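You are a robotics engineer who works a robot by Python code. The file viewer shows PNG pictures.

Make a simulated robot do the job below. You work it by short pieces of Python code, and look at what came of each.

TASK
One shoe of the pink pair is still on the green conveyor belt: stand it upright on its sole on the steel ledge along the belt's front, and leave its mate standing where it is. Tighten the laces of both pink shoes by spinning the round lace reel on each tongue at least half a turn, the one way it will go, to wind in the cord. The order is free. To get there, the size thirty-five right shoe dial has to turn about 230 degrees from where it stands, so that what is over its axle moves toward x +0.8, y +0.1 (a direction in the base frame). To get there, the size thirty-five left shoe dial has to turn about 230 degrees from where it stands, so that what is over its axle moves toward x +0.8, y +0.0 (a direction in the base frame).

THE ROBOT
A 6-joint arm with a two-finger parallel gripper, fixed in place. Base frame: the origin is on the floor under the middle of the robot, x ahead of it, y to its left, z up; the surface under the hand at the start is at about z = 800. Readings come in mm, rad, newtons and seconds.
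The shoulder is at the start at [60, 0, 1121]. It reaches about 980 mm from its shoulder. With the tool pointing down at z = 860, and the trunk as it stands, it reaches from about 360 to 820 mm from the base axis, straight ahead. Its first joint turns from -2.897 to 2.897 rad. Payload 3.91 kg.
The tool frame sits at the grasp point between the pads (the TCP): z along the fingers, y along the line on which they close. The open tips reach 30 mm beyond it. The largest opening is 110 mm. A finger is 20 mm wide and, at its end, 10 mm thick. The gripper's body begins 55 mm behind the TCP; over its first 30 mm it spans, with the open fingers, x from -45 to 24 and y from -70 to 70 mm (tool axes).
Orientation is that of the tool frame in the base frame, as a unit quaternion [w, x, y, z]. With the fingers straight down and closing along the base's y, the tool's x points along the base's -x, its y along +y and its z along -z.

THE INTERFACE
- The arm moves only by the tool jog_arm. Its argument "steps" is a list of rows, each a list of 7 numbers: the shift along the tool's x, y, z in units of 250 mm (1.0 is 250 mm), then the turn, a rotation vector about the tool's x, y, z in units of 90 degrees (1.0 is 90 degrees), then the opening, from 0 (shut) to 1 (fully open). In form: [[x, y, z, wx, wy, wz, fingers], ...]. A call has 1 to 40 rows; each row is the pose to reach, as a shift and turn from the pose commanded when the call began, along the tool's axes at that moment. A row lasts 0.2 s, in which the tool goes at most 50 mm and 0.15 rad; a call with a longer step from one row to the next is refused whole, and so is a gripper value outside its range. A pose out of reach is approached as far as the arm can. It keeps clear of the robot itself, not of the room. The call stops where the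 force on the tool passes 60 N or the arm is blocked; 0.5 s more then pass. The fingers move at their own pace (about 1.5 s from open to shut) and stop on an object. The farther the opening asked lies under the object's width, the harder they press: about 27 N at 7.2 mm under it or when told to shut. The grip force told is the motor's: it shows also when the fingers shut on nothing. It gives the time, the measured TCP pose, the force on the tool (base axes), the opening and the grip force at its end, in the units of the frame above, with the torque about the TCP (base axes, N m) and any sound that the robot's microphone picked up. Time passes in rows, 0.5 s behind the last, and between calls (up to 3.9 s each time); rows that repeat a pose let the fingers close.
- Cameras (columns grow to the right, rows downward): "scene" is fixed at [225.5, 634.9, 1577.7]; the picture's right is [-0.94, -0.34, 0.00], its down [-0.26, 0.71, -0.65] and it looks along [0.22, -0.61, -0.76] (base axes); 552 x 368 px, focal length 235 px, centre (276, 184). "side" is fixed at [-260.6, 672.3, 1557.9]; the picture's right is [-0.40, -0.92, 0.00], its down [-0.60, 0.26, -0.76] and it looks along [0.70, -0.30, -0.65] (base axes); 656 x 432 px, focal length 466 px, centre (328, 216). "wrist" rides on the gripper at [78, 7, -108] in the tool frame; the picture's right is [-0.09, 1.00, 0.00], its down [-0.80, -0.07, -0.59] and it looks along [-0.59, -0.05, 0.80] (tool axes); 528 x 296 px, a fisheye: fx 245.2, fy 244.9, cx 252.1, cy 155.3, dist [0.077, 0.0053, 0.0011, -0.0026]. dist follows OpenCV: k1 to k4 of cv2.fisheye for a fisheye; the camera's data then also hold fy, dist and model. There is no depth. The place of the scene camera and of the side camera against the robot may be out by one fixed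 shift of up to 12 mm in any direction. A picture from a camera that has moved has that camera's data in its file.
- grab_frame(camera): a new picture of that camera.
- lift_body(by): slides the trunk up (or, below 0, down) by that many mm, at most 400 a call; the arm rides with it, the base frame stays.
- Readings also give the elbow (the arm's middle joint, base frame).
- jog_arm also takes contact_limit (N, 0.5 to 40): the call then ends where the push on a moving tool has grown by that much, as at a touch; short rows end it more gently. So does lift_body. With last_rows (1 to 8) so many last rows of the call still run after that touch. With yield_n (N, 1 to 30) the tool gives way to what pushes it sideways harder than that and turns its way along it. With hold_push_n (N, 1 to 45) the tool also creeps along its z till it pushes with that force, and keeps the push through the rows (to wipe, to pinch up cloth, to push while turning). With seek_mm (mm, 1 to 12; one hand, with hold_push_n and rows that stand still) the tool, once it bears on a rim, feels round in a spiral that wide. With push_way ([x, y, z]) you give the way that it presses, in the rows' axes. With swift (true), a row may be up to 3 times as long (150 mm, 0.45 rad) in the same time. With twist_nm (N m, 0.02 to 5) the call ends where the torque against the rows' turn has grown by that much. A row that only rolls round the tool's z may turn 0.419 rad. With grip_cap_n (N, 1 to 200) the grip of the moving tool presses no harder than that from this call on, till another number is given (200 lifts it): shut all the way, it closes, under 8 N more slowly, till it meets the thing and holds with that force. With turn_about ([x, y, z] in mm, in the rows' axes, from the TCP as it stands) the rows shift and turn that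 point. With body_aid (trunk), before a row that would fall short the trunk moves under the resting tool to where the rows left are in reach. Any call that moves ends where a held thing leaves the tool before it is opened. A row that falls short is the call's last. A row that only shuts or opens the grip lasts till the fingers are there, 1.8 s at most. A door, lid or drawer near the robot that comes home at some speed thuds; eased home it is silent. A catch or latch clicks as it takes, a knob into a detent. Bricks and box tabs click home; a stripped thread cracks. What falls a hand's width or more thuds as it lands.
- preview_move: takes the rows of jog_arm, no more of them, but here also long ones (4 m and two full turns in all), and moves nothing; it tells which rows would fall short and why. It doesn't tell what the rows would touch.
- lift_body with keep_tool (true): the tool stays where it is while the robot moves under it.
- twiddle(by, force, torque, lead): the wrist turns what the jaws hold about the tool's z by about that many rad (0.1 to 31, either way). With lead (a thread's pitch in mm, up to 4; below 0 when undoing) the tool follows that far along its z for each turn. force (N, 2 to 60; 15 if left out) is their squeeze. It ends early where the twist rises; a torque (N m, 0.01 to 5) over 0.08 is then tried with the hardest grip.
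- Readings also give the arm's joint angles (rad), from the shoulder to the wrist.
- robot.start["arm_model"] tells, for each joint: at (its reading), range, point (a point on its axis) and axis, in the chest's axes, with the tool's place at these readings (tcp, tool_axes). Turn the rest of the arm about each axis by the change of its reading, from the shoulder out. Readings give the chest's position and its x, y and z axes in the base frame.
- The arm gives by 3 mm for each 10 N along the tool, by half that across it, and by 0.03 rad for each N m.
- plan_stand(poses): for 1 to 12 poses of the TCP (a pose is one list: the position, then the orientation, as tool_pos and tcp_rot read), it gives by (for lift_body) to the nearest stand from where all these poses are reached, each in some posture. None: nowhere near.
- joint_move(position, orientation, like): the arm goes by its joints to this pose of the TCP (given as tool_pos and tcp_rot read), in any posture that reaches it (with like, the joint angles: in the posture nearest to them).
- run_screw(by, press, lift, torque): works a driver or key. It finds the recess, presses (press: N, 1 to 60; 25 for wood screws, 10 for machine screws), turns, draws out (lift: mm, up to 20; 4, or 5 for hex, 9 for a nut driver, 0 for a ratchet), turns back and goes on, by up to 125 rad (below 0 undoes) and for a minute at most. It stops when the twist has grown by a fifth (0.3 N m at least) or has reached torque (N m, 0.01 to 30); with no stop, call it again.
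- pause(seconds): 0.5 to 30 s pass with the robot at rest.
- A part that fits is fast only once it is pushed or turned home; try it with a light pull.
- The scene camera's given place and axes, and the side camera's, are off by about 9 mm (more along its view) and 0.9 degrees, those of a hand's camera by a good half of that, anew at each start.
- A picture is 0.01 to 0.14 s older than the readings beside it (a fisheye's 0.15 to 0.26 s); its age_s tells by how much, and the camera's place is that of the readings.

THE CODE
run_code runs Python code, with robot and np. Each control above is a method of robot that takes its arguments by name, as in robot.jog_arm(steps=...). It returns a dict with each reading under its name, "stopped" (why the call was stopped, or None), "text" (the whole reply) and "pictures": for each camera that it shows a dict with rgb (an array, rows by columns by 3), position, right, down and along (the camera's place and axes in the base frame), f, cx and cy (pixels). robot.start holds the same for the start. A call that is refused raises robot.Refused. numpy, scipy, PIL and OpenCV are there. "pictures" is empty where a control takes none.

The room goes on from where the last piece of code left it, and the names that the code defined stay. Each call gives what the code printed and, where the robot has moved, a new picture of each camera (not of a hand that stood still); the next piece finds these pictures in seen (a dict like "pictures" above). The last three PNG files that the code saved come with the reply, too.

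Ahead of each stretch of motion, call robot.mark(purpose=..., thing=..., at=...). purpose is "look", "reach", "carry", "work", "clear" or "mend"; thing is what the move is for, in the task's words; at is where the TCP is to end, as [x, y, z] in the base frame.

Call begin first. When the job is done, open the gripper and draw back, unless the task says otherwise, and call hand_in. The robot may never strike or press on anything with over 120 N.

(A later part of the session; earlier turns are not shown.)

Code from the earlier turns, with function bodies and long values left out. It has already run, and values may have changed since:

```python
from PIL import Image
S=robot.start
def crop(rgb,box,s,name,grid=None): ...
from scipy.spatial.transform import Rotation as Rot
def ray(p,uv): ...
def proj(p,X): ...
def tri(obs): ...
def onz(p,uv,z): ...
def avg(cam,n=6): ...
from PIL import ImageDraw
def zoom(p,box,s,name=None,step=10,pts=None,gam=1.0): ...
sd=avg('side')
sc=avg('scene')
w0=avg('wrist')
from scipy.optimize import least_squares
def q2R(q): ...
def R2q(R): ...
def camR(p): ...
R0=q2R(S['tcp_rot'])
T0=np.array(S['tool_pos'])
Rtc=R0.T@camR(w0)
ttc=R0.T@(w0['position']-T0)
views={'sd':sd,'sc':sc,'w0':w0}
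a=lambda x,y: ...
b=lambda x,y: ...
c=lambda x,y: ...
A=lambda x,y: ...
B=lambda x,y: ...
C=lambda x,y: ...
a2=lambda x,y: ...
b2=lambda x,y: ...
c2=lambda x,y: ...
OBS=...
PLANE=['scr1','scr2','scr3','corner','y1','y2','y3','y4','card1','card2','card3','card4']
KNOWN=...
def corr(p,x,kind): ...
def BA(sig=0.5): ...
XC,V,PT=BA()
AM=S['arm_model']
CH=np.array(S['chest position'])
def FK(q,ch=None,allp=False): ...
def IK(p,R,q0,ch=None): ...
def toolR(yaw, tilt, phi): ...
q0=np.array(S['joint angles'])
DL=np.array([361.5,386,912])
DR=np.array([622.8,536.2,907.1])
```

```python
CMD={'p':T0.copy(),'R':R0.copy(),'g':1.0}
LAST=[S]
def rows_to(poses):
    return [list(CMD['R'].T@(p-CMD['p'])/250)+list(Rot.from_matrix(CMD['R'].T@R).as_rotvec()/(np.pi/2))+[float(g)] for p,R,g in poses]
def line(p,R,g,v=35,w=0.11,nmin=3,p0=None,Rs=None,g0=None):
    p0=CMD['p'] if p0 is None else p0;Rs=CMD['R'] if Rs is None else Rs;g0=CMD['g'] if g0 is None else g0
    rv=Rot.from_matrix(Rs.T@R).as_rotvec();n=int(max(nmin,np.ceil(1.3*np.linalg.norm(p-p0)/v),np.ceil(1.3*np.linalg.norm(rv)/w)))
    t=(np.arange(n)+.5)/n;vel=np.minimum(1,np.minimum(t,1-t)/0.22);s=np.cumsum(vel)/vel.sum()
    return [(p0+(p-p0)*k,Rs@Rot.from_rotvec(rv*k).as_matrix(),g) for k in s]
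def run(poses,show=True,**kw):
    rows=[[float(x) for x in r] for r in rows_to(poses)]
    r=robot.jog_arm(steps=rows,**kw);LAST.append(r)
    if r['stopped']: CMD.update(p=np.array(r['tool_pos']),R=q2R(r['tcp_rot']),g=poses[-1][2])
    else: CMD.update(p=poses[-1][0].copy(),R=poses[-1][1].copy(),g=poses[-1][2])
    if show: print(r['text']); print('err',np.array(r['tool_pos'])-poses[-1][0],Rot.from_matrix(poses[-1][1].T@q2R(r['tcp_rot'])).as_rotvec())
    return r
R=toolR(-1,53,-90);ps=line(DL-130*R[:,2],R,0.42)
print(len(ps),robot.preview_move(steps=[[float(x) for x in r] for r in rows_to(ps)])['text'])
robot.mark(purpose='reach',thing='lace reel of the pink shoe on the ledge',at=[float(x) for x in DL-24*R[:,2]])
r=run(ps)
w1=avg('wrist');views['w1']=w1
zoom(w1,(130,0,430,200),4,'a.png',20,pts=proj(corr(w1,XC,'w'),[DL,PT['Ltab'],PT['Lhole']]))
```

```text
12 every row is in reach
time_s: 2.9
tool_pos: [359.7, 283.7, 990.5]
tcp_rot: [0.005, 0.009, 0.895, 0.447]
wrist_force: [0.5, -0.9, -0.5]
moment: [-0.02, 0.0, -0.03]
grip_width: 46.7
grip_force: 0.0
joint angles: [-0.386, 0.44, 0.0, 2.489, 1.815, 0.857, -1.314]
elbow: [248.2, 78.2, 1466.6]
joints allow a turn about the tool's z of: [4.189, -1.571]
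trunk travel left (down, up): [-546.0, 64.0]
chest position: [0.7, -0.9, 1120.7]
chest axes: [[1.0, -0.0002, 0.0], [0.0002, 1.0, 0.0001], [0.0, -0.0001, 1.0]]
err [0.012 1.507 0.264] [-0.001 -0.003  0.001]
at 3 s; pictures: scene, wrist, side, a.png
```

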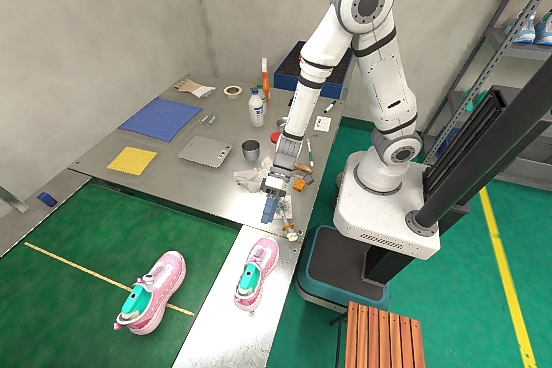

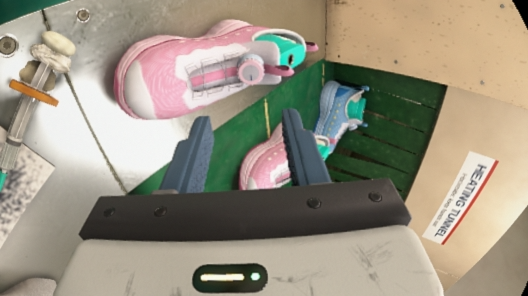

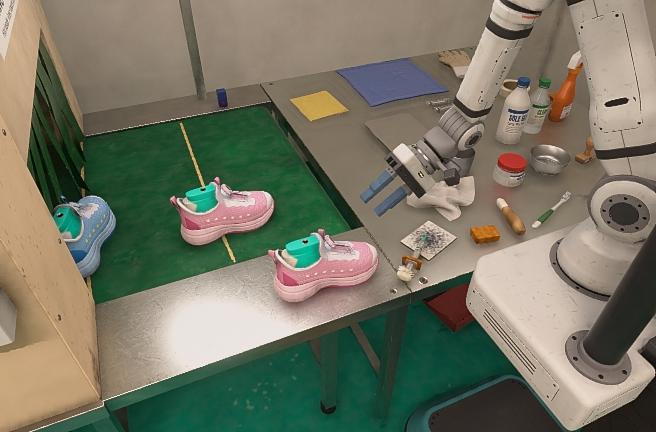

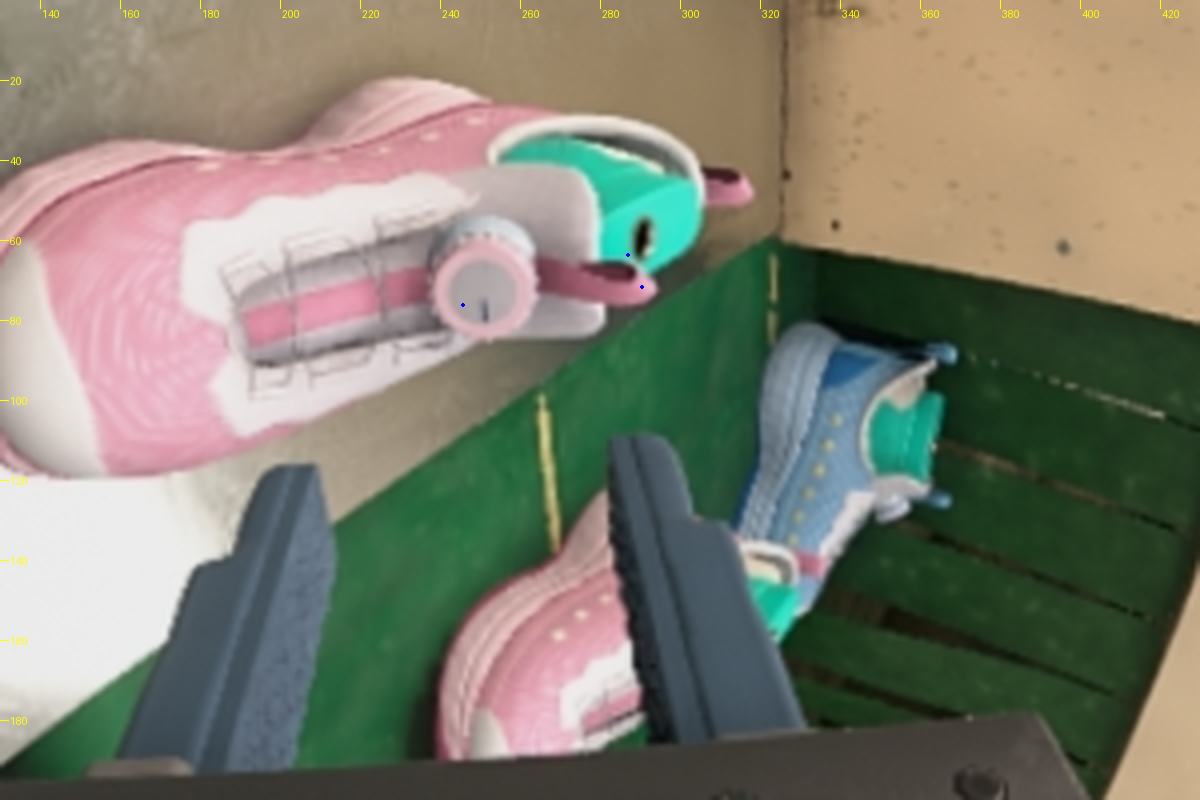

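```python
r1=r;R1=q2R(r['tcp_rot']);T1=np.array(r['tool_pos'])
print(R1.T@camR(w1),R1.T@(w1['position']-T1))
sd1=avg('side',10);sc1=avg('scene',10)
zoom(w1,(210,20,330,110),10,'a.png',10)
zoom(w1,(0,0,180,240),5,'b.png',20)
zoom(sd1,(280,170,420,290),9,'c.png',10)
```

```text
[[-0.087 -0.8   -0.593]
 [ 0.996 -0.069 -0.052]
 [ 0.    -0.596  0.803]] [  78.258    6.744 -108.171]
at 3 s; pictures: a.png, b.png, c.png
```

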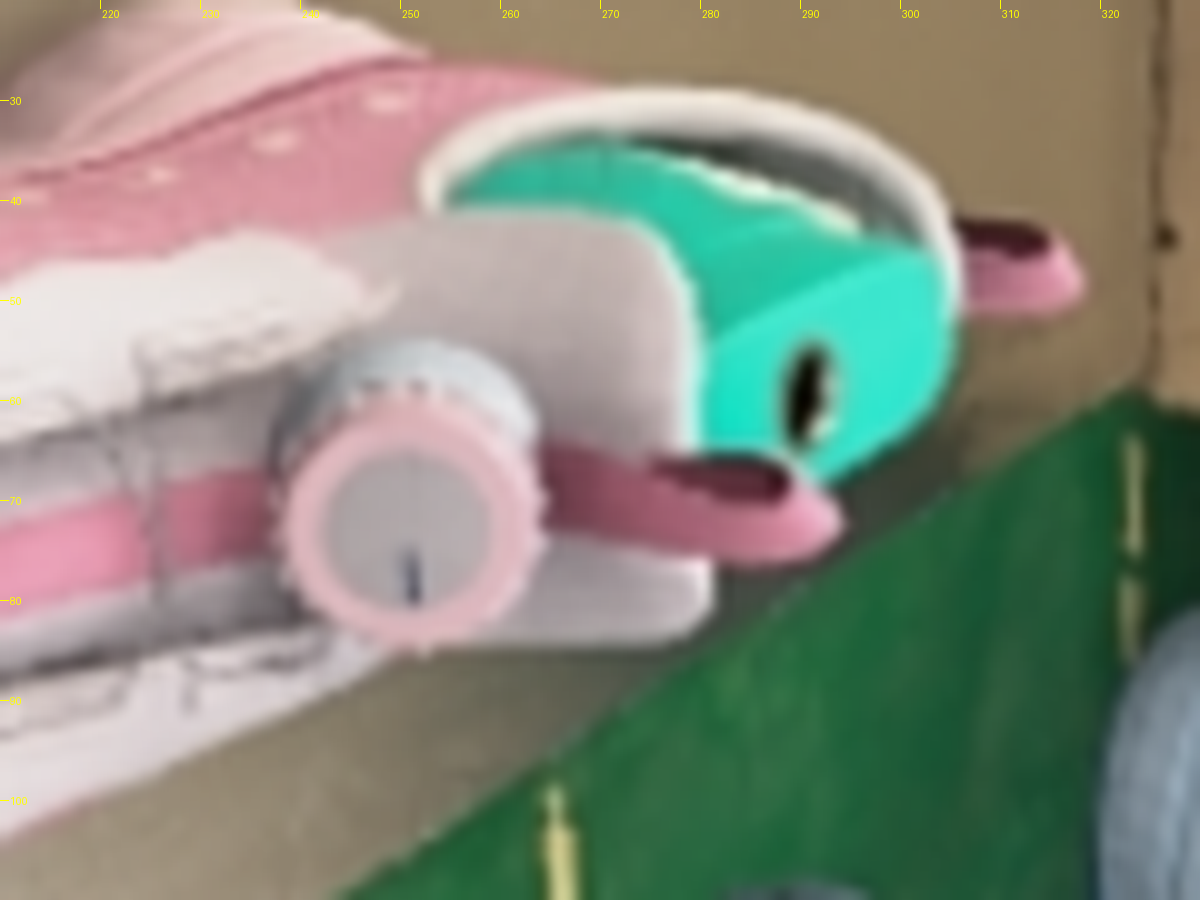

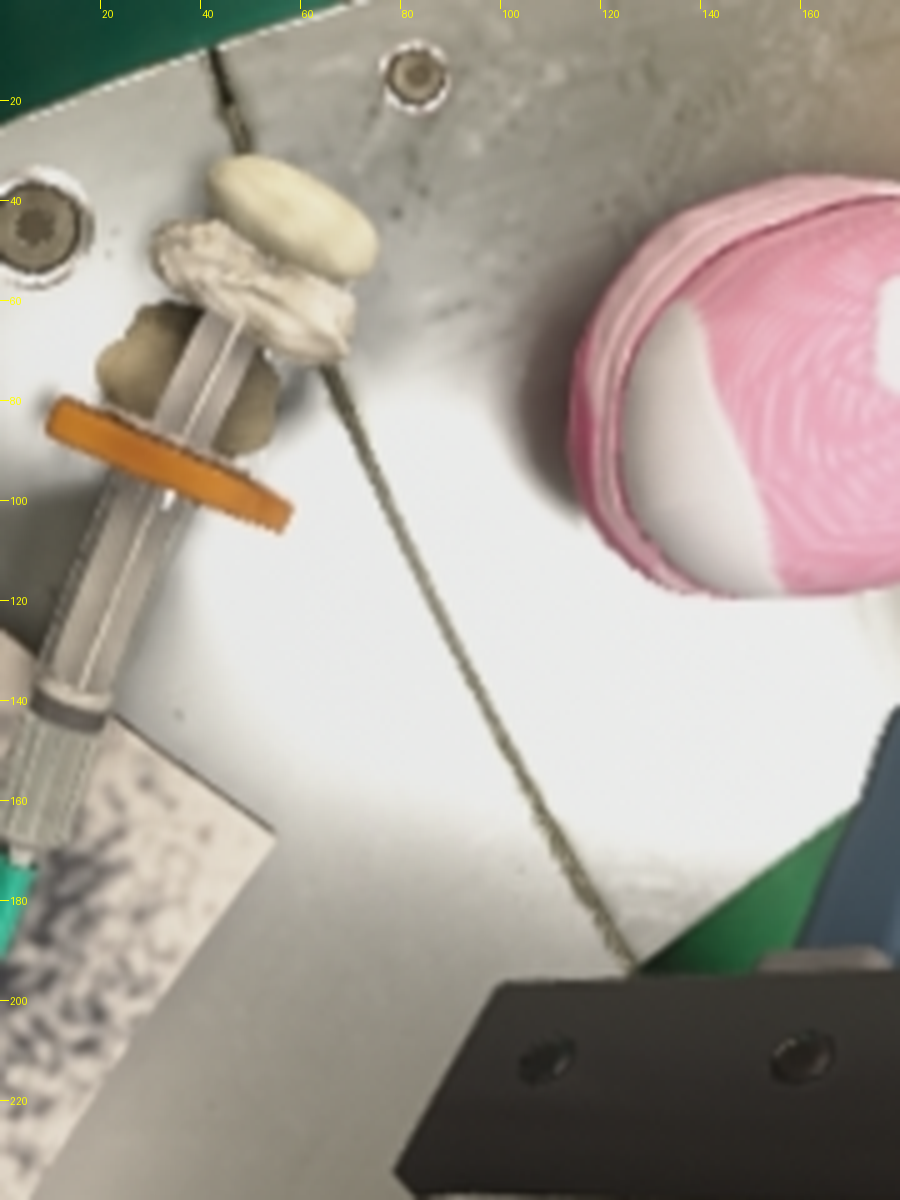

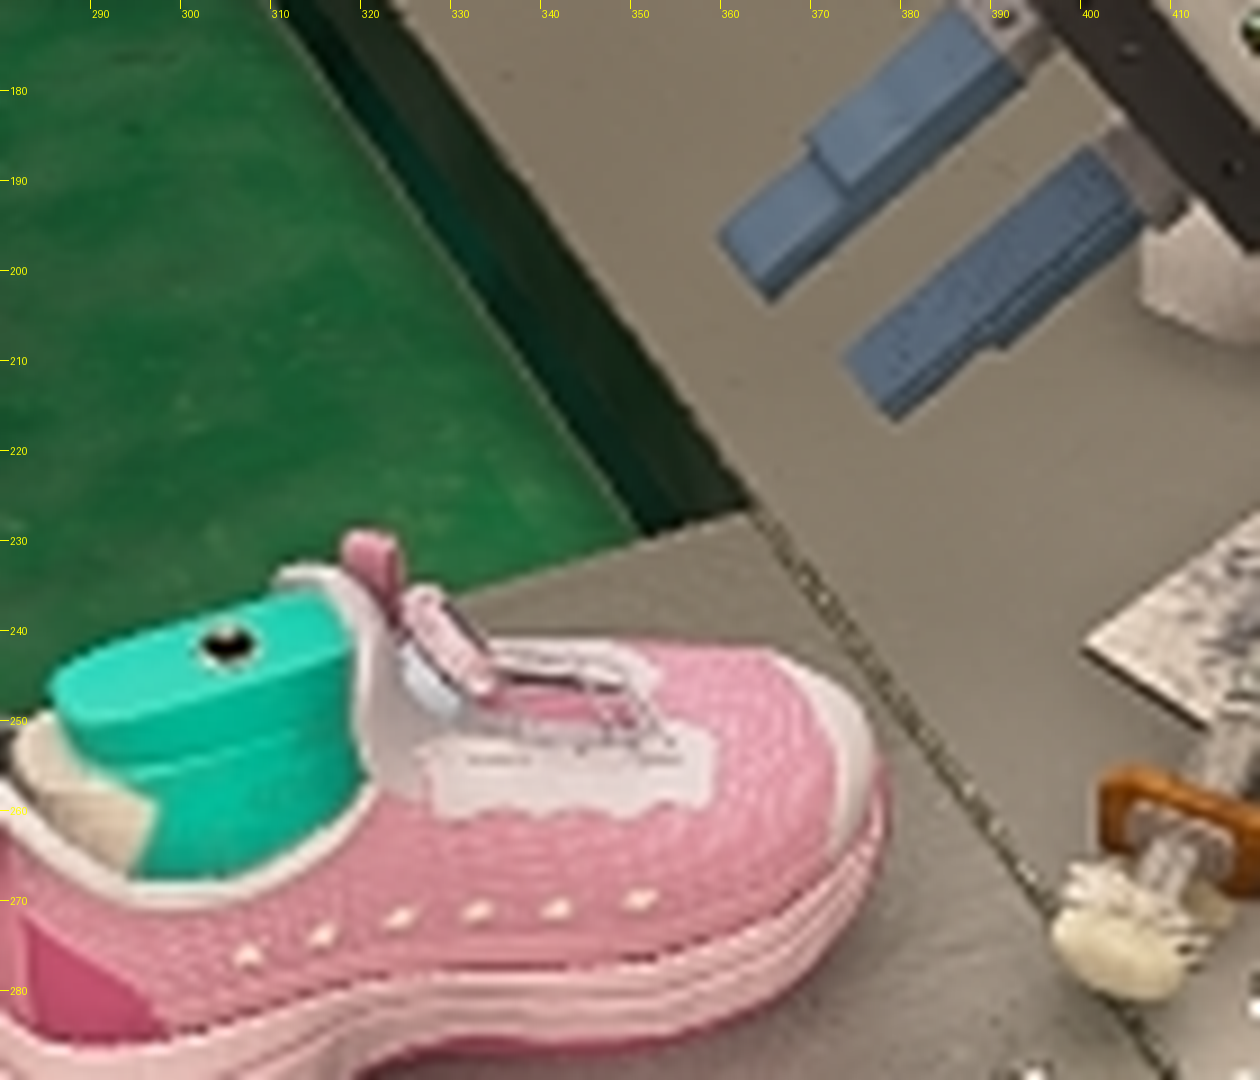

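```python
d=lambda x,y:('w1',(210+x/10,20+y/10)); e=lambda x,y:('w1',(x/5,y/5)); f9=lambda x,y:('sd',(280+x/9,170+y/9)); g4=lambda x,y:('w1',(130+x/4,y/4))
OBS['Lhole']=[f9(227,645),B(890,320),d(808,394)]
OBS['scr1'].append(e(417,76));OBS['scr2'].append(e(36,228));OBS['card4'].append(e(277,836));OBS['corner']=[f9(752,507),b(913,922),c(1085,160),e(636,972)]
OBS['yend'].append(d(555,787))
OBS['Ldial']=[f9(468,632),d(409,522)]
OBS['Lst1']=[f9(248,956),d(386,102)];OBS['Lst2']=[f9(322,936),d(273,141)];OBS['Lst3']=[f9(400,917),d(156,176)]
OBS['Ltab']=[f9(372,540),d(828,518)]
OBS['Lheeltab']=[A(604,512),B(825,477),d(1066,275)]
h=46.5/2
KNOWN=KNOWN[:7]+[(T1+R1@np.array([10,h,30]),f9(772,303),.8),(T1+R1@np.array([-10,h+9,30]),f9(717,234),1.),(T1+R1@np.array([-10,-h,30]),f9(843,358),.8),(T1+R1@np.array([10,-h-9,30]),f9(896,424),1.),
(T1+R1@np.array([10,-h,30]),g4(316,464),1.),(T1+R1@np.array([-10,-h,30]),g4(338,555),1.5),(T1+R1@np.array([10,h,30]),g4(610,438),1.),(T1+R1@np.array([-10,h,30]),g4(609,535),1.5)]
XC,V,PT=BA()
print(np.linalg.norm(PT['Ldial']-V['w1']['position']))
```

```text
[[  5.742  -4.989 -19.022   0.001  -0.001   0.   ]
 [  7.043   3.828  -0.599  -0.015   0.008   0.006]
 [  2.479   0.439  -7.307  -0.006   0.01    0.005]] 804.2593405368605
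Rhole [618.2 600.7 924.6] [0.2, 0.3, 0.1]
Rdial [623.3 543.1 908.5] [0.5, 0.2, 0.4]
Rheeltab [609.1 668.7 926.3] [0.0, 0.3, 0.3]
Rtab [620.  564.2 944.3] [0.2, 0.2, 0.3]
yend [490.7 576.9 798.5] [0.1, 0.1, 0.6, 0.3]
yfar [1177.  579.  801.] [0.1, 0.1]
Lhole [359.3 449.8 929.9] [0.4, 0.6, 0.4]
Lheeltab [359.9 520.9 931.6] [1.1, 0.4, 0.3]
Ltab [360.1 415.  950.6] [0.6, 0.2]
scr1 [268.8 288.2 804.2] [0.2, 0.4, 0.0]
scr2 [270.  213.6 803.9] [0.3, 0.4, 0.2]
scr3 [1332.2  215.4  804.3] [0.3, 0.3]
corner [478.6 253.7 803.5] [0.1, 1.1, 0.5, 0.2]
y1 [1184.   193.7  804.2] [0.2, 0.2]
y2 [1201.9   48.9  804.2] [0.2, 0.3]
y3 [1029.6   34.1  804.3] [0.2, 0.3]
y4 [1011.2  182.   804.3] [0.1, 0.1]
b1 [1351.1  -58.7  800.8] [0.0, 0.0]
b2 [1354.2 -388.3  799.7] [0.1, 0.1]
b3 [1020.7 -367.5  802.9] [0.1, 0.1]
b4 [1022.7  -48.   804.9] [0.2, 0.2]
btn [ 724.9 -100.7  818.5] [0.1, 0.2, 0.0]
lcd [722.6 -44.5 820.2] [0.3, 0.3, 0.4]
card1 [431.5  96.6 804.6] [0.4, 0.1, 0.2]
card2 [352.3  66.3 804.4] [0.2, 0.3]
card3 [314.7 169.7 804.4] [0.2, 0.3]
card4 [392.4 200.4 804.8] [0.8, 0.4, 0.1]
red [ 500.8 -204.   861.4] [0.1, 0.2, 0.1]
cup [ 597.  -103.6  862.9] [0.2, 0.6, 0.2]
rag1 [508.8 -85.7 838.6] [0.1, 0.3, 0.1]
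Ldial [358.2 392.3 914.4] [0.1, 0.1]
Lst1 [328.5 459.1 865. ] [0.1, 0.1]
Lst2 [329.9 440.4 861.5] [0.1, 0.0]
Lst3 [330.  421.1 859.2] [0.1, 0.1]
[[2.2, -0.3], [1.9, 1.9], [0.1, -0.6], [-0.5, 0.1], [-0.4, -0.7], [0.2, -1.0], [-0.1, -0.5], [0.7, 1.0], [0.2, 0.6], [-0.2, -0.2], [0.4, 0.4], [0.6, -1.2], [0.1, 1.1], [-2.6, -0.6], [-1.6, 1.0]]
258.9577077523797
at 3 s; pictures: none, as the robot has not moved
```

```python
def onplane(p,uv,X0,n):
    o,dd=ray(p,uv);return o+dd*((X0-o)@n)/(dd@n)
DL=PT['Ldial'];Rd=toolR(-1,53,0)
def loc(X,D=None,R=None): return ((Rd if R is None else R).T@(X-(DL if D is None else D))).round(1)
print('tab',loc(PT['Ltab']),'hole',loc(PT['Lhole']),'heel',loc(PT['Lheeltab']))
for o in [f9(372,570),f9(385,600),f9(398,630),f9(500,715),f9(550,717),f9(600,722),f9(630,725)]:
    print('side near edge',loc(onplane(V[o[0]],o[1],DL-5.5*Rd[:,1],Rd[:,1])))
for o in [f9(403,550),f9(406,590),f9(505,688),f9(560,690),f9(615,697)]:
    print('side far edge',loc(onplane(V[o[0]],o[1],DL+5.5*Rd[:,1],Rd[:,1])))
for o in [d(550,488),d(600,495),d(650,505),d(700,518),d(760,530),d(270,507),d(200,522),d(100,545),d(0,567),g4(245,330)]:
    print('wrist mid',loc(onplane(V[o[0]],o[1],DL,Rd[:,1])))
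def ring(D,R,r,dep,n=24):
    t=np.linspace(0,2*np.pi,n,endpoint=False);return D+(R@np.c_[r*np.cos(t),r*np.sin(t),0*t+dep].T).T
pts=np.r_[ring(DL,Rd,12.5,0),ring(DL,Rd,8.5,0),ring(DL,Rd,13,7),ring(DL,Rd,14,15)]
zoom(w1,(230,48,275,92),20,'a.png',10,pts=proj(V['w1'],pts))
zoom(sd1,(312,225,348,258),28,'b.png',10,pts=proj(V['sd'],pts))
sd=avg('side',10)
zoom(sd,(205,172,255,205),22,'c.png',10)
```

```text
tab [42.6  1.5 -3.7] hole [47.   0.1 36.6] heel [91.1 -0.5 92.3]
side near edge [41.1 -5.5  0.5]
side near edge [31.3 -5.5  4.2]
side near edge [21.2 -5.5  8. ]
side near edge [-22.7  -5.5   9.7]
side near edge [-34.7  -5.5   2.9]
side near edge [-47.6  -5.5  -3.5]
side near edge [-55.5  -5.5  -7.4]
side far edge [28.1  5.5 -4.3]
side far edge [17.7  5.5  2.6]
side far edge [-29.1   5.5   7.1]
side far edge [-42.3   5.5  -0.6]
side far edge [-57.1   5.5  -7.5]
wrist mid [15.   0.   7.6]
wrist mid [20.   0.   3.8]
wrist mid [24.8  0.  -0.8]
wrist mid [29.3  0.  -6.2]
wrist mid [ 34.8  -0.  -11.2]
wrist mid [-14.7  -0.    9.5]
wrist mid [-22.1   0.    6.6]
wrist mid [-32.3   0.    2.3]
wrist mid [-42.5  -0.   -1.4]
wrist mid [-60.2   0.  -12.8]
at 3 s; pictures: a.png, b.png, c.png
```

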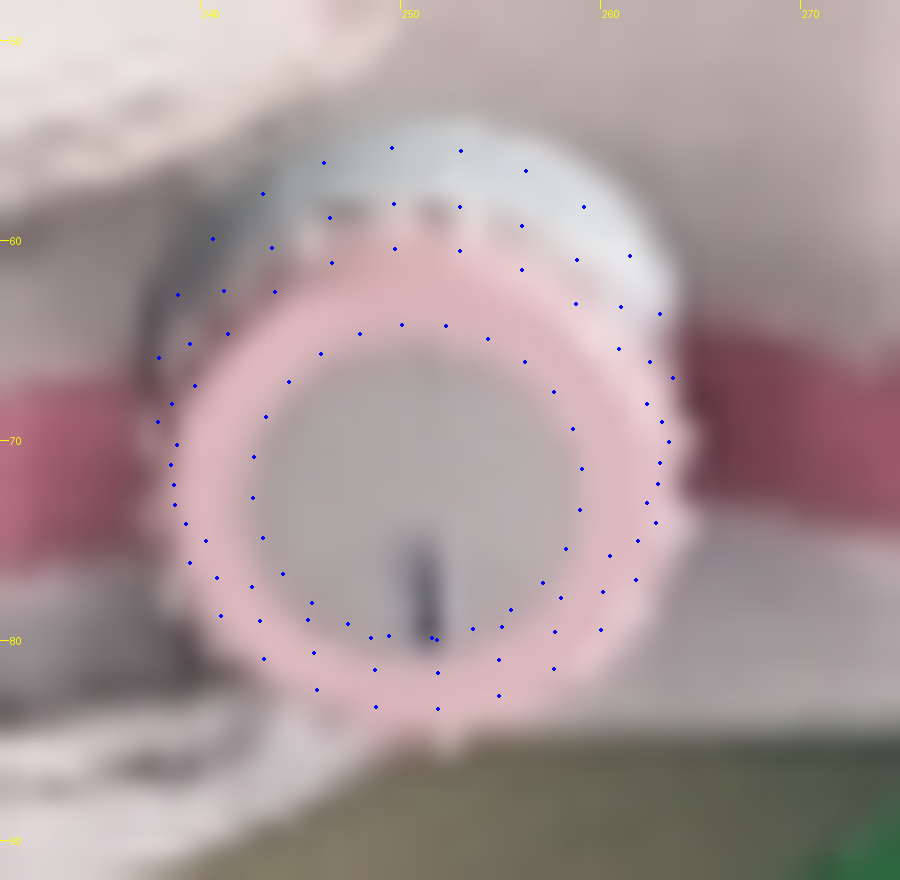

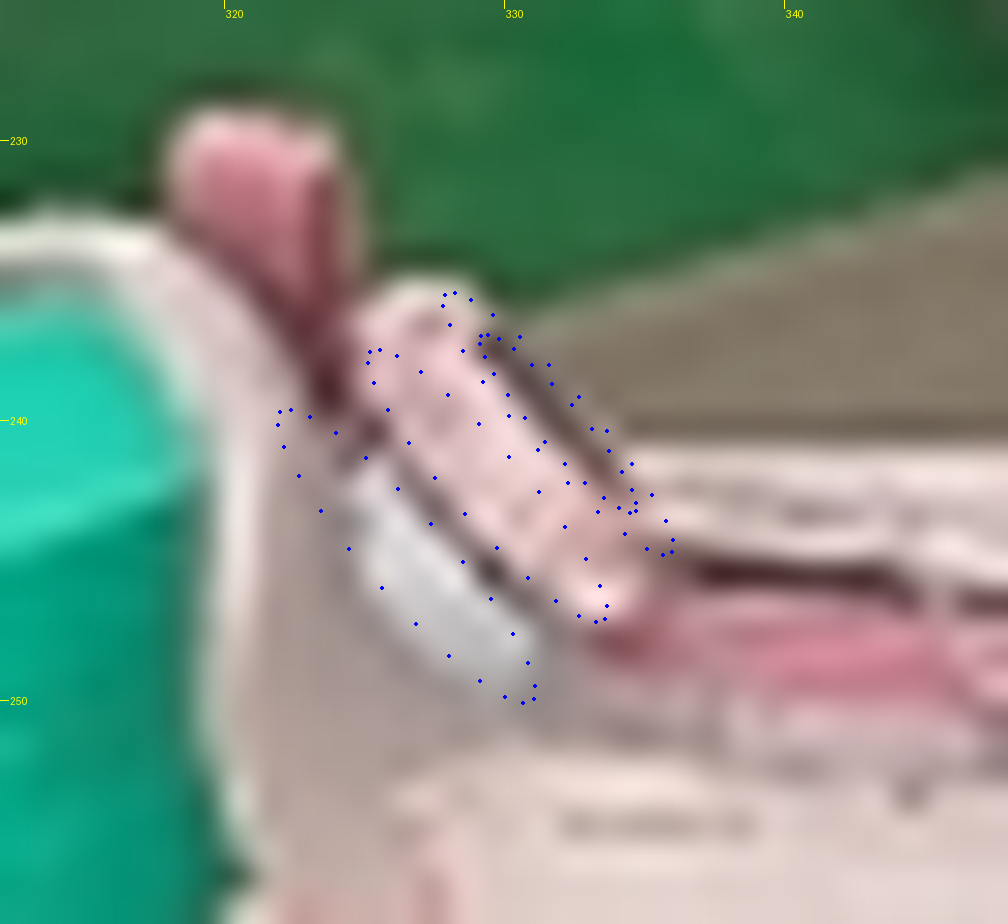

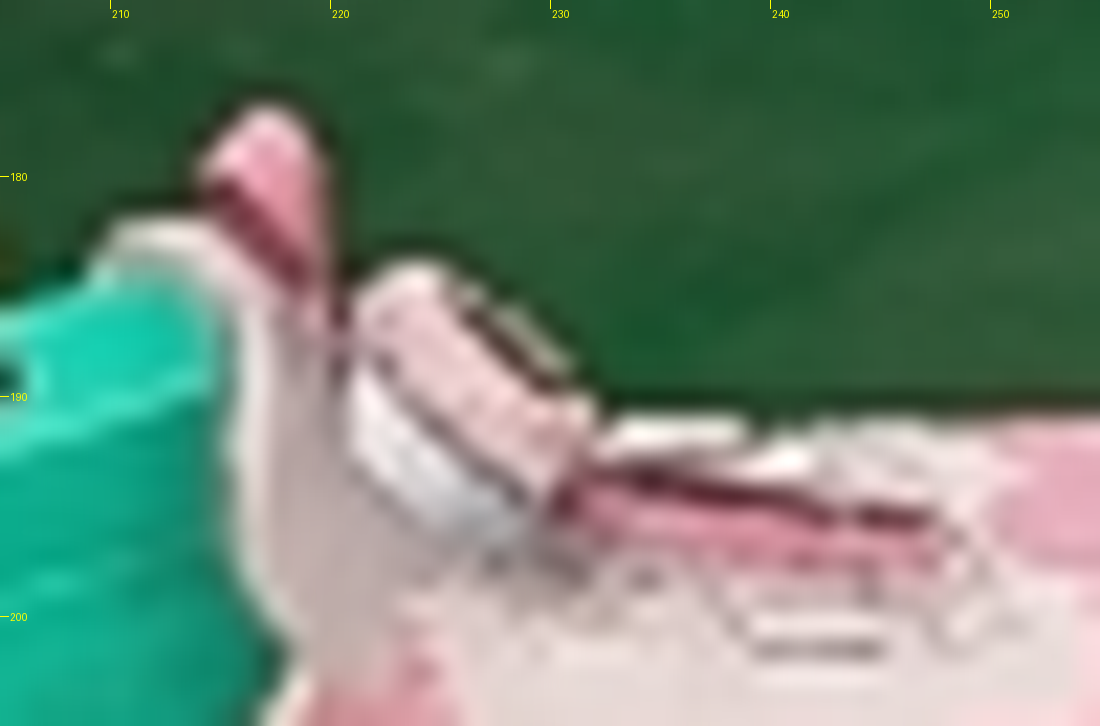

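```python
R=toolR(-0.5,54,-40);r2=run(line(DL-55*R[:,2],R,0.36))
w2=avg('wrist');views['w2']=w2;R2=q2R(r2['tcp_rot']);T2=np.array(r2['tool_pos'])
print(R2.T@camR(w2),R2.T@(w2['position']-T2))
Rd=toolR(-0.5,54,0)
pts=np.r_[ring(DL,Rd,12.5,0),ring(DL,Rd,8.5,0),ring(DL,Rd,13,7),ring(DL,Rd,14,15)]
u=proj(corr(w2,XC,'w'),DL)[0];print(u);u=u.astype(int)
zoom(w2,(u[0]-35,u[1]-35,u[0]+35,u[1]+30),16,'a.png',10,pts=proj(corr(w2,XC,'w'),pts));print(u-35)
zoom(w2,(120,0,400,210),5,'b.png',20)
```

```text
time_s: 5.6
tool_pos: [357.4, 347.8, 946.4]
tcp_rot: [-0.19, 0.38, 0.807, 0.411]
wrist_force: [-0.1, -0.5, -0.2]
moment: [0.01, 0.0, -0.01]
grip_width: 39.9
grip_force: 0.0
joint angles: [-0.552, 0.607, 0.0, 2.396, 2.033, 0.874, -0.543]
elbow: [281.7, 138.6, 1430.7]
joints allow a turn about the tool's z of: [3.491, -2.443]
trunk travel left (down, up): [-546.0, 64.0]
chest position: [0.8, -0.8, 1120.7]
chest axes: [[1.0, -0.0002, -0.0001], [0.0002, 1.0, 0.0], [0.0001, 0.0, 1.0]]
err [-0.384 -0.013 -0.299] [ 0.003 -0.001 -0.001]
[[-0.089 -0.801 -0.592]
 [ 0.996 -0.072 -0.052]
 [-0.001 -0.594  0.805]] [  77.658    6.321 -108.571]
[247.505 108.137]
[212  73]
at 6 s; pictures: scene, wrist, side, a.png, b.png
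```

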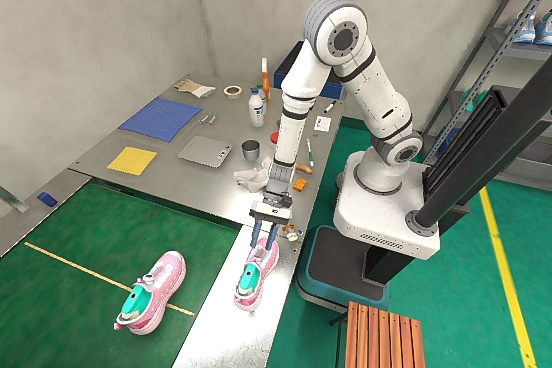

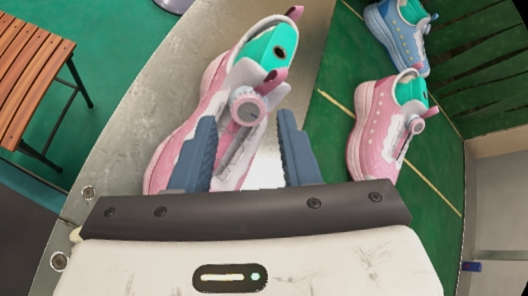

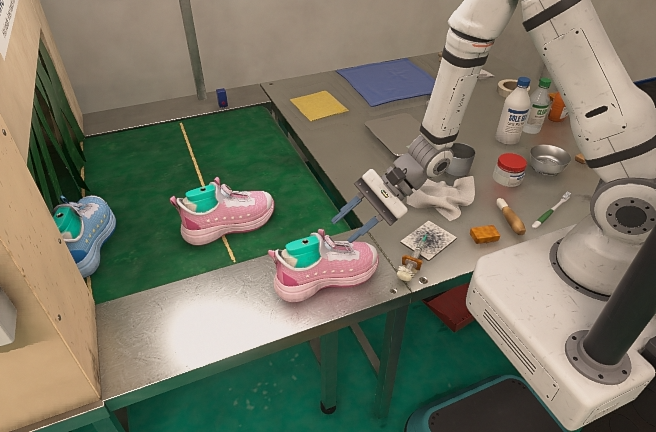

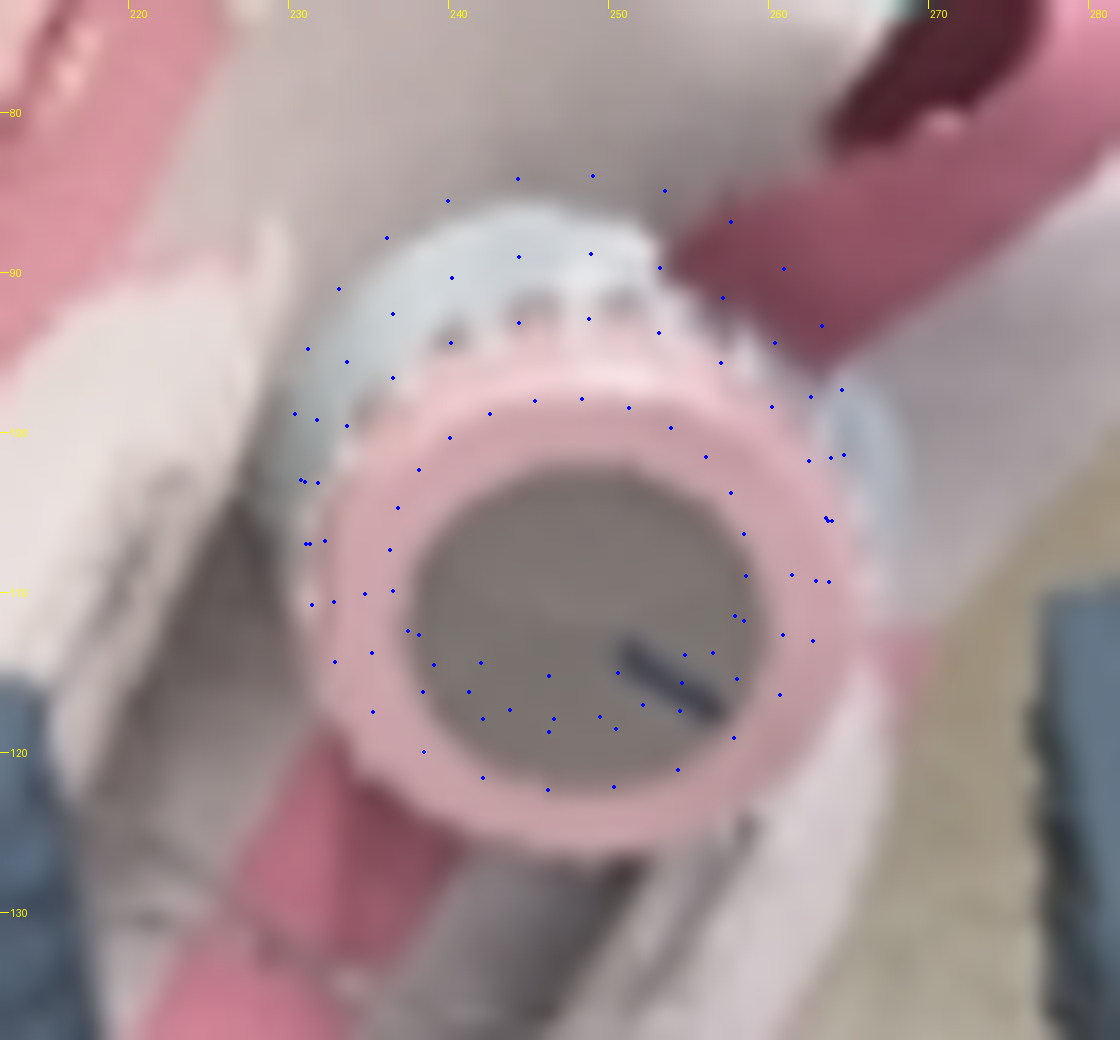

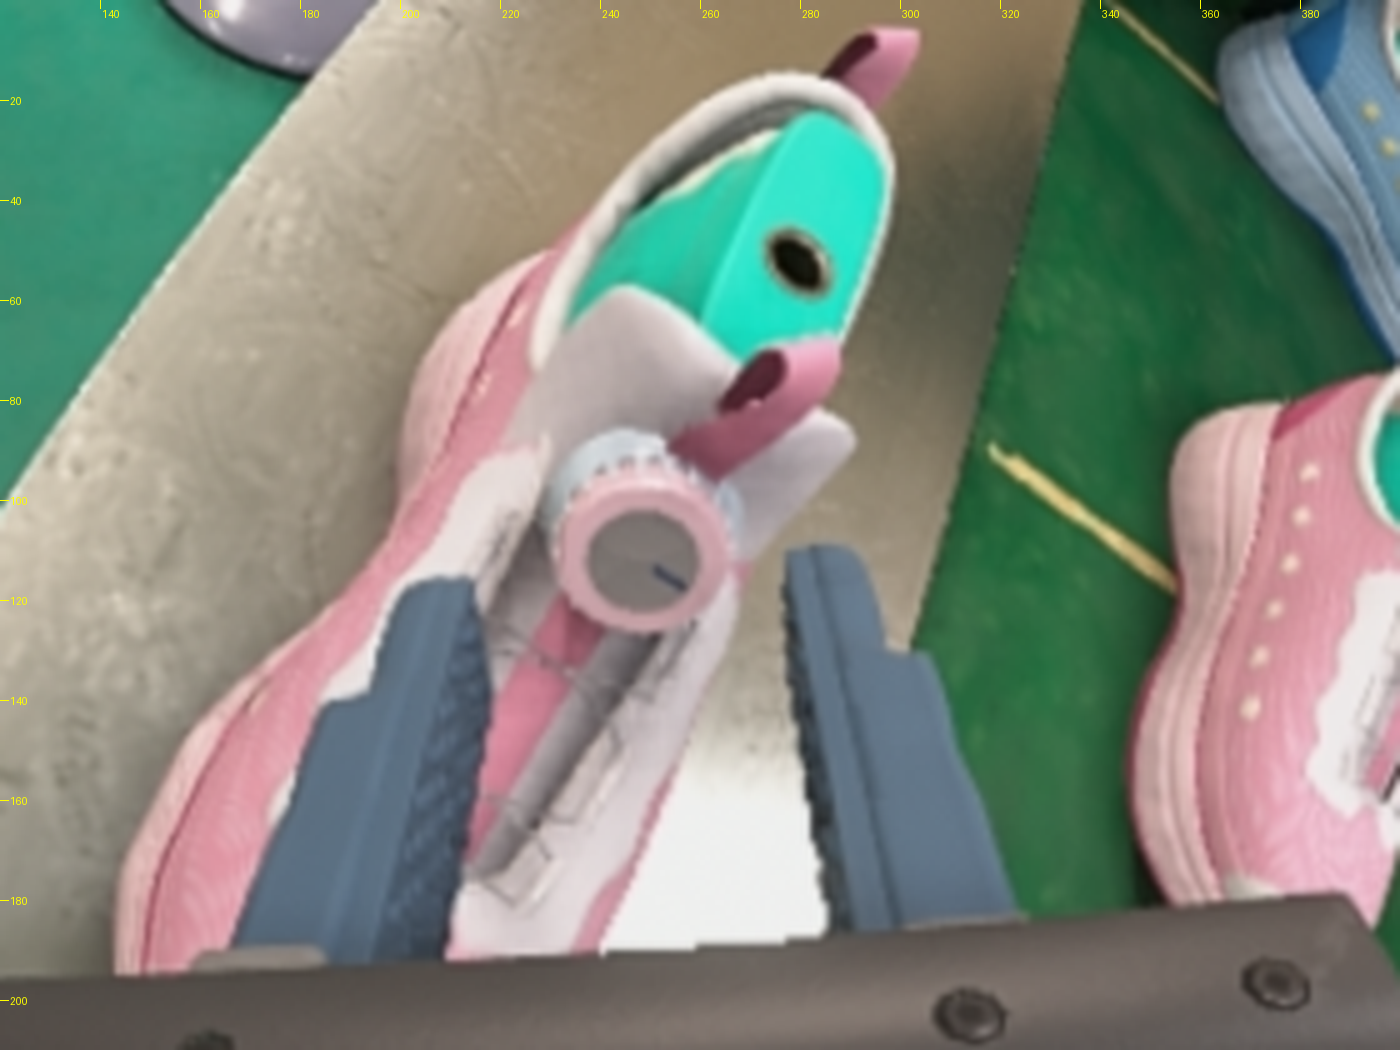

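```python
sd2=avg('side',10);sc2=avg('scene',10)
zoom(w2,(330,50,460,190),8,'a.png',10)
zoom(w2,(30,170,130,290),8,'b.png',10)
zoom(sd2,(300,165,420,265),10,'c.png',10)
```

```text
at 6 s; pictures: a.png, b.png, c.png
```

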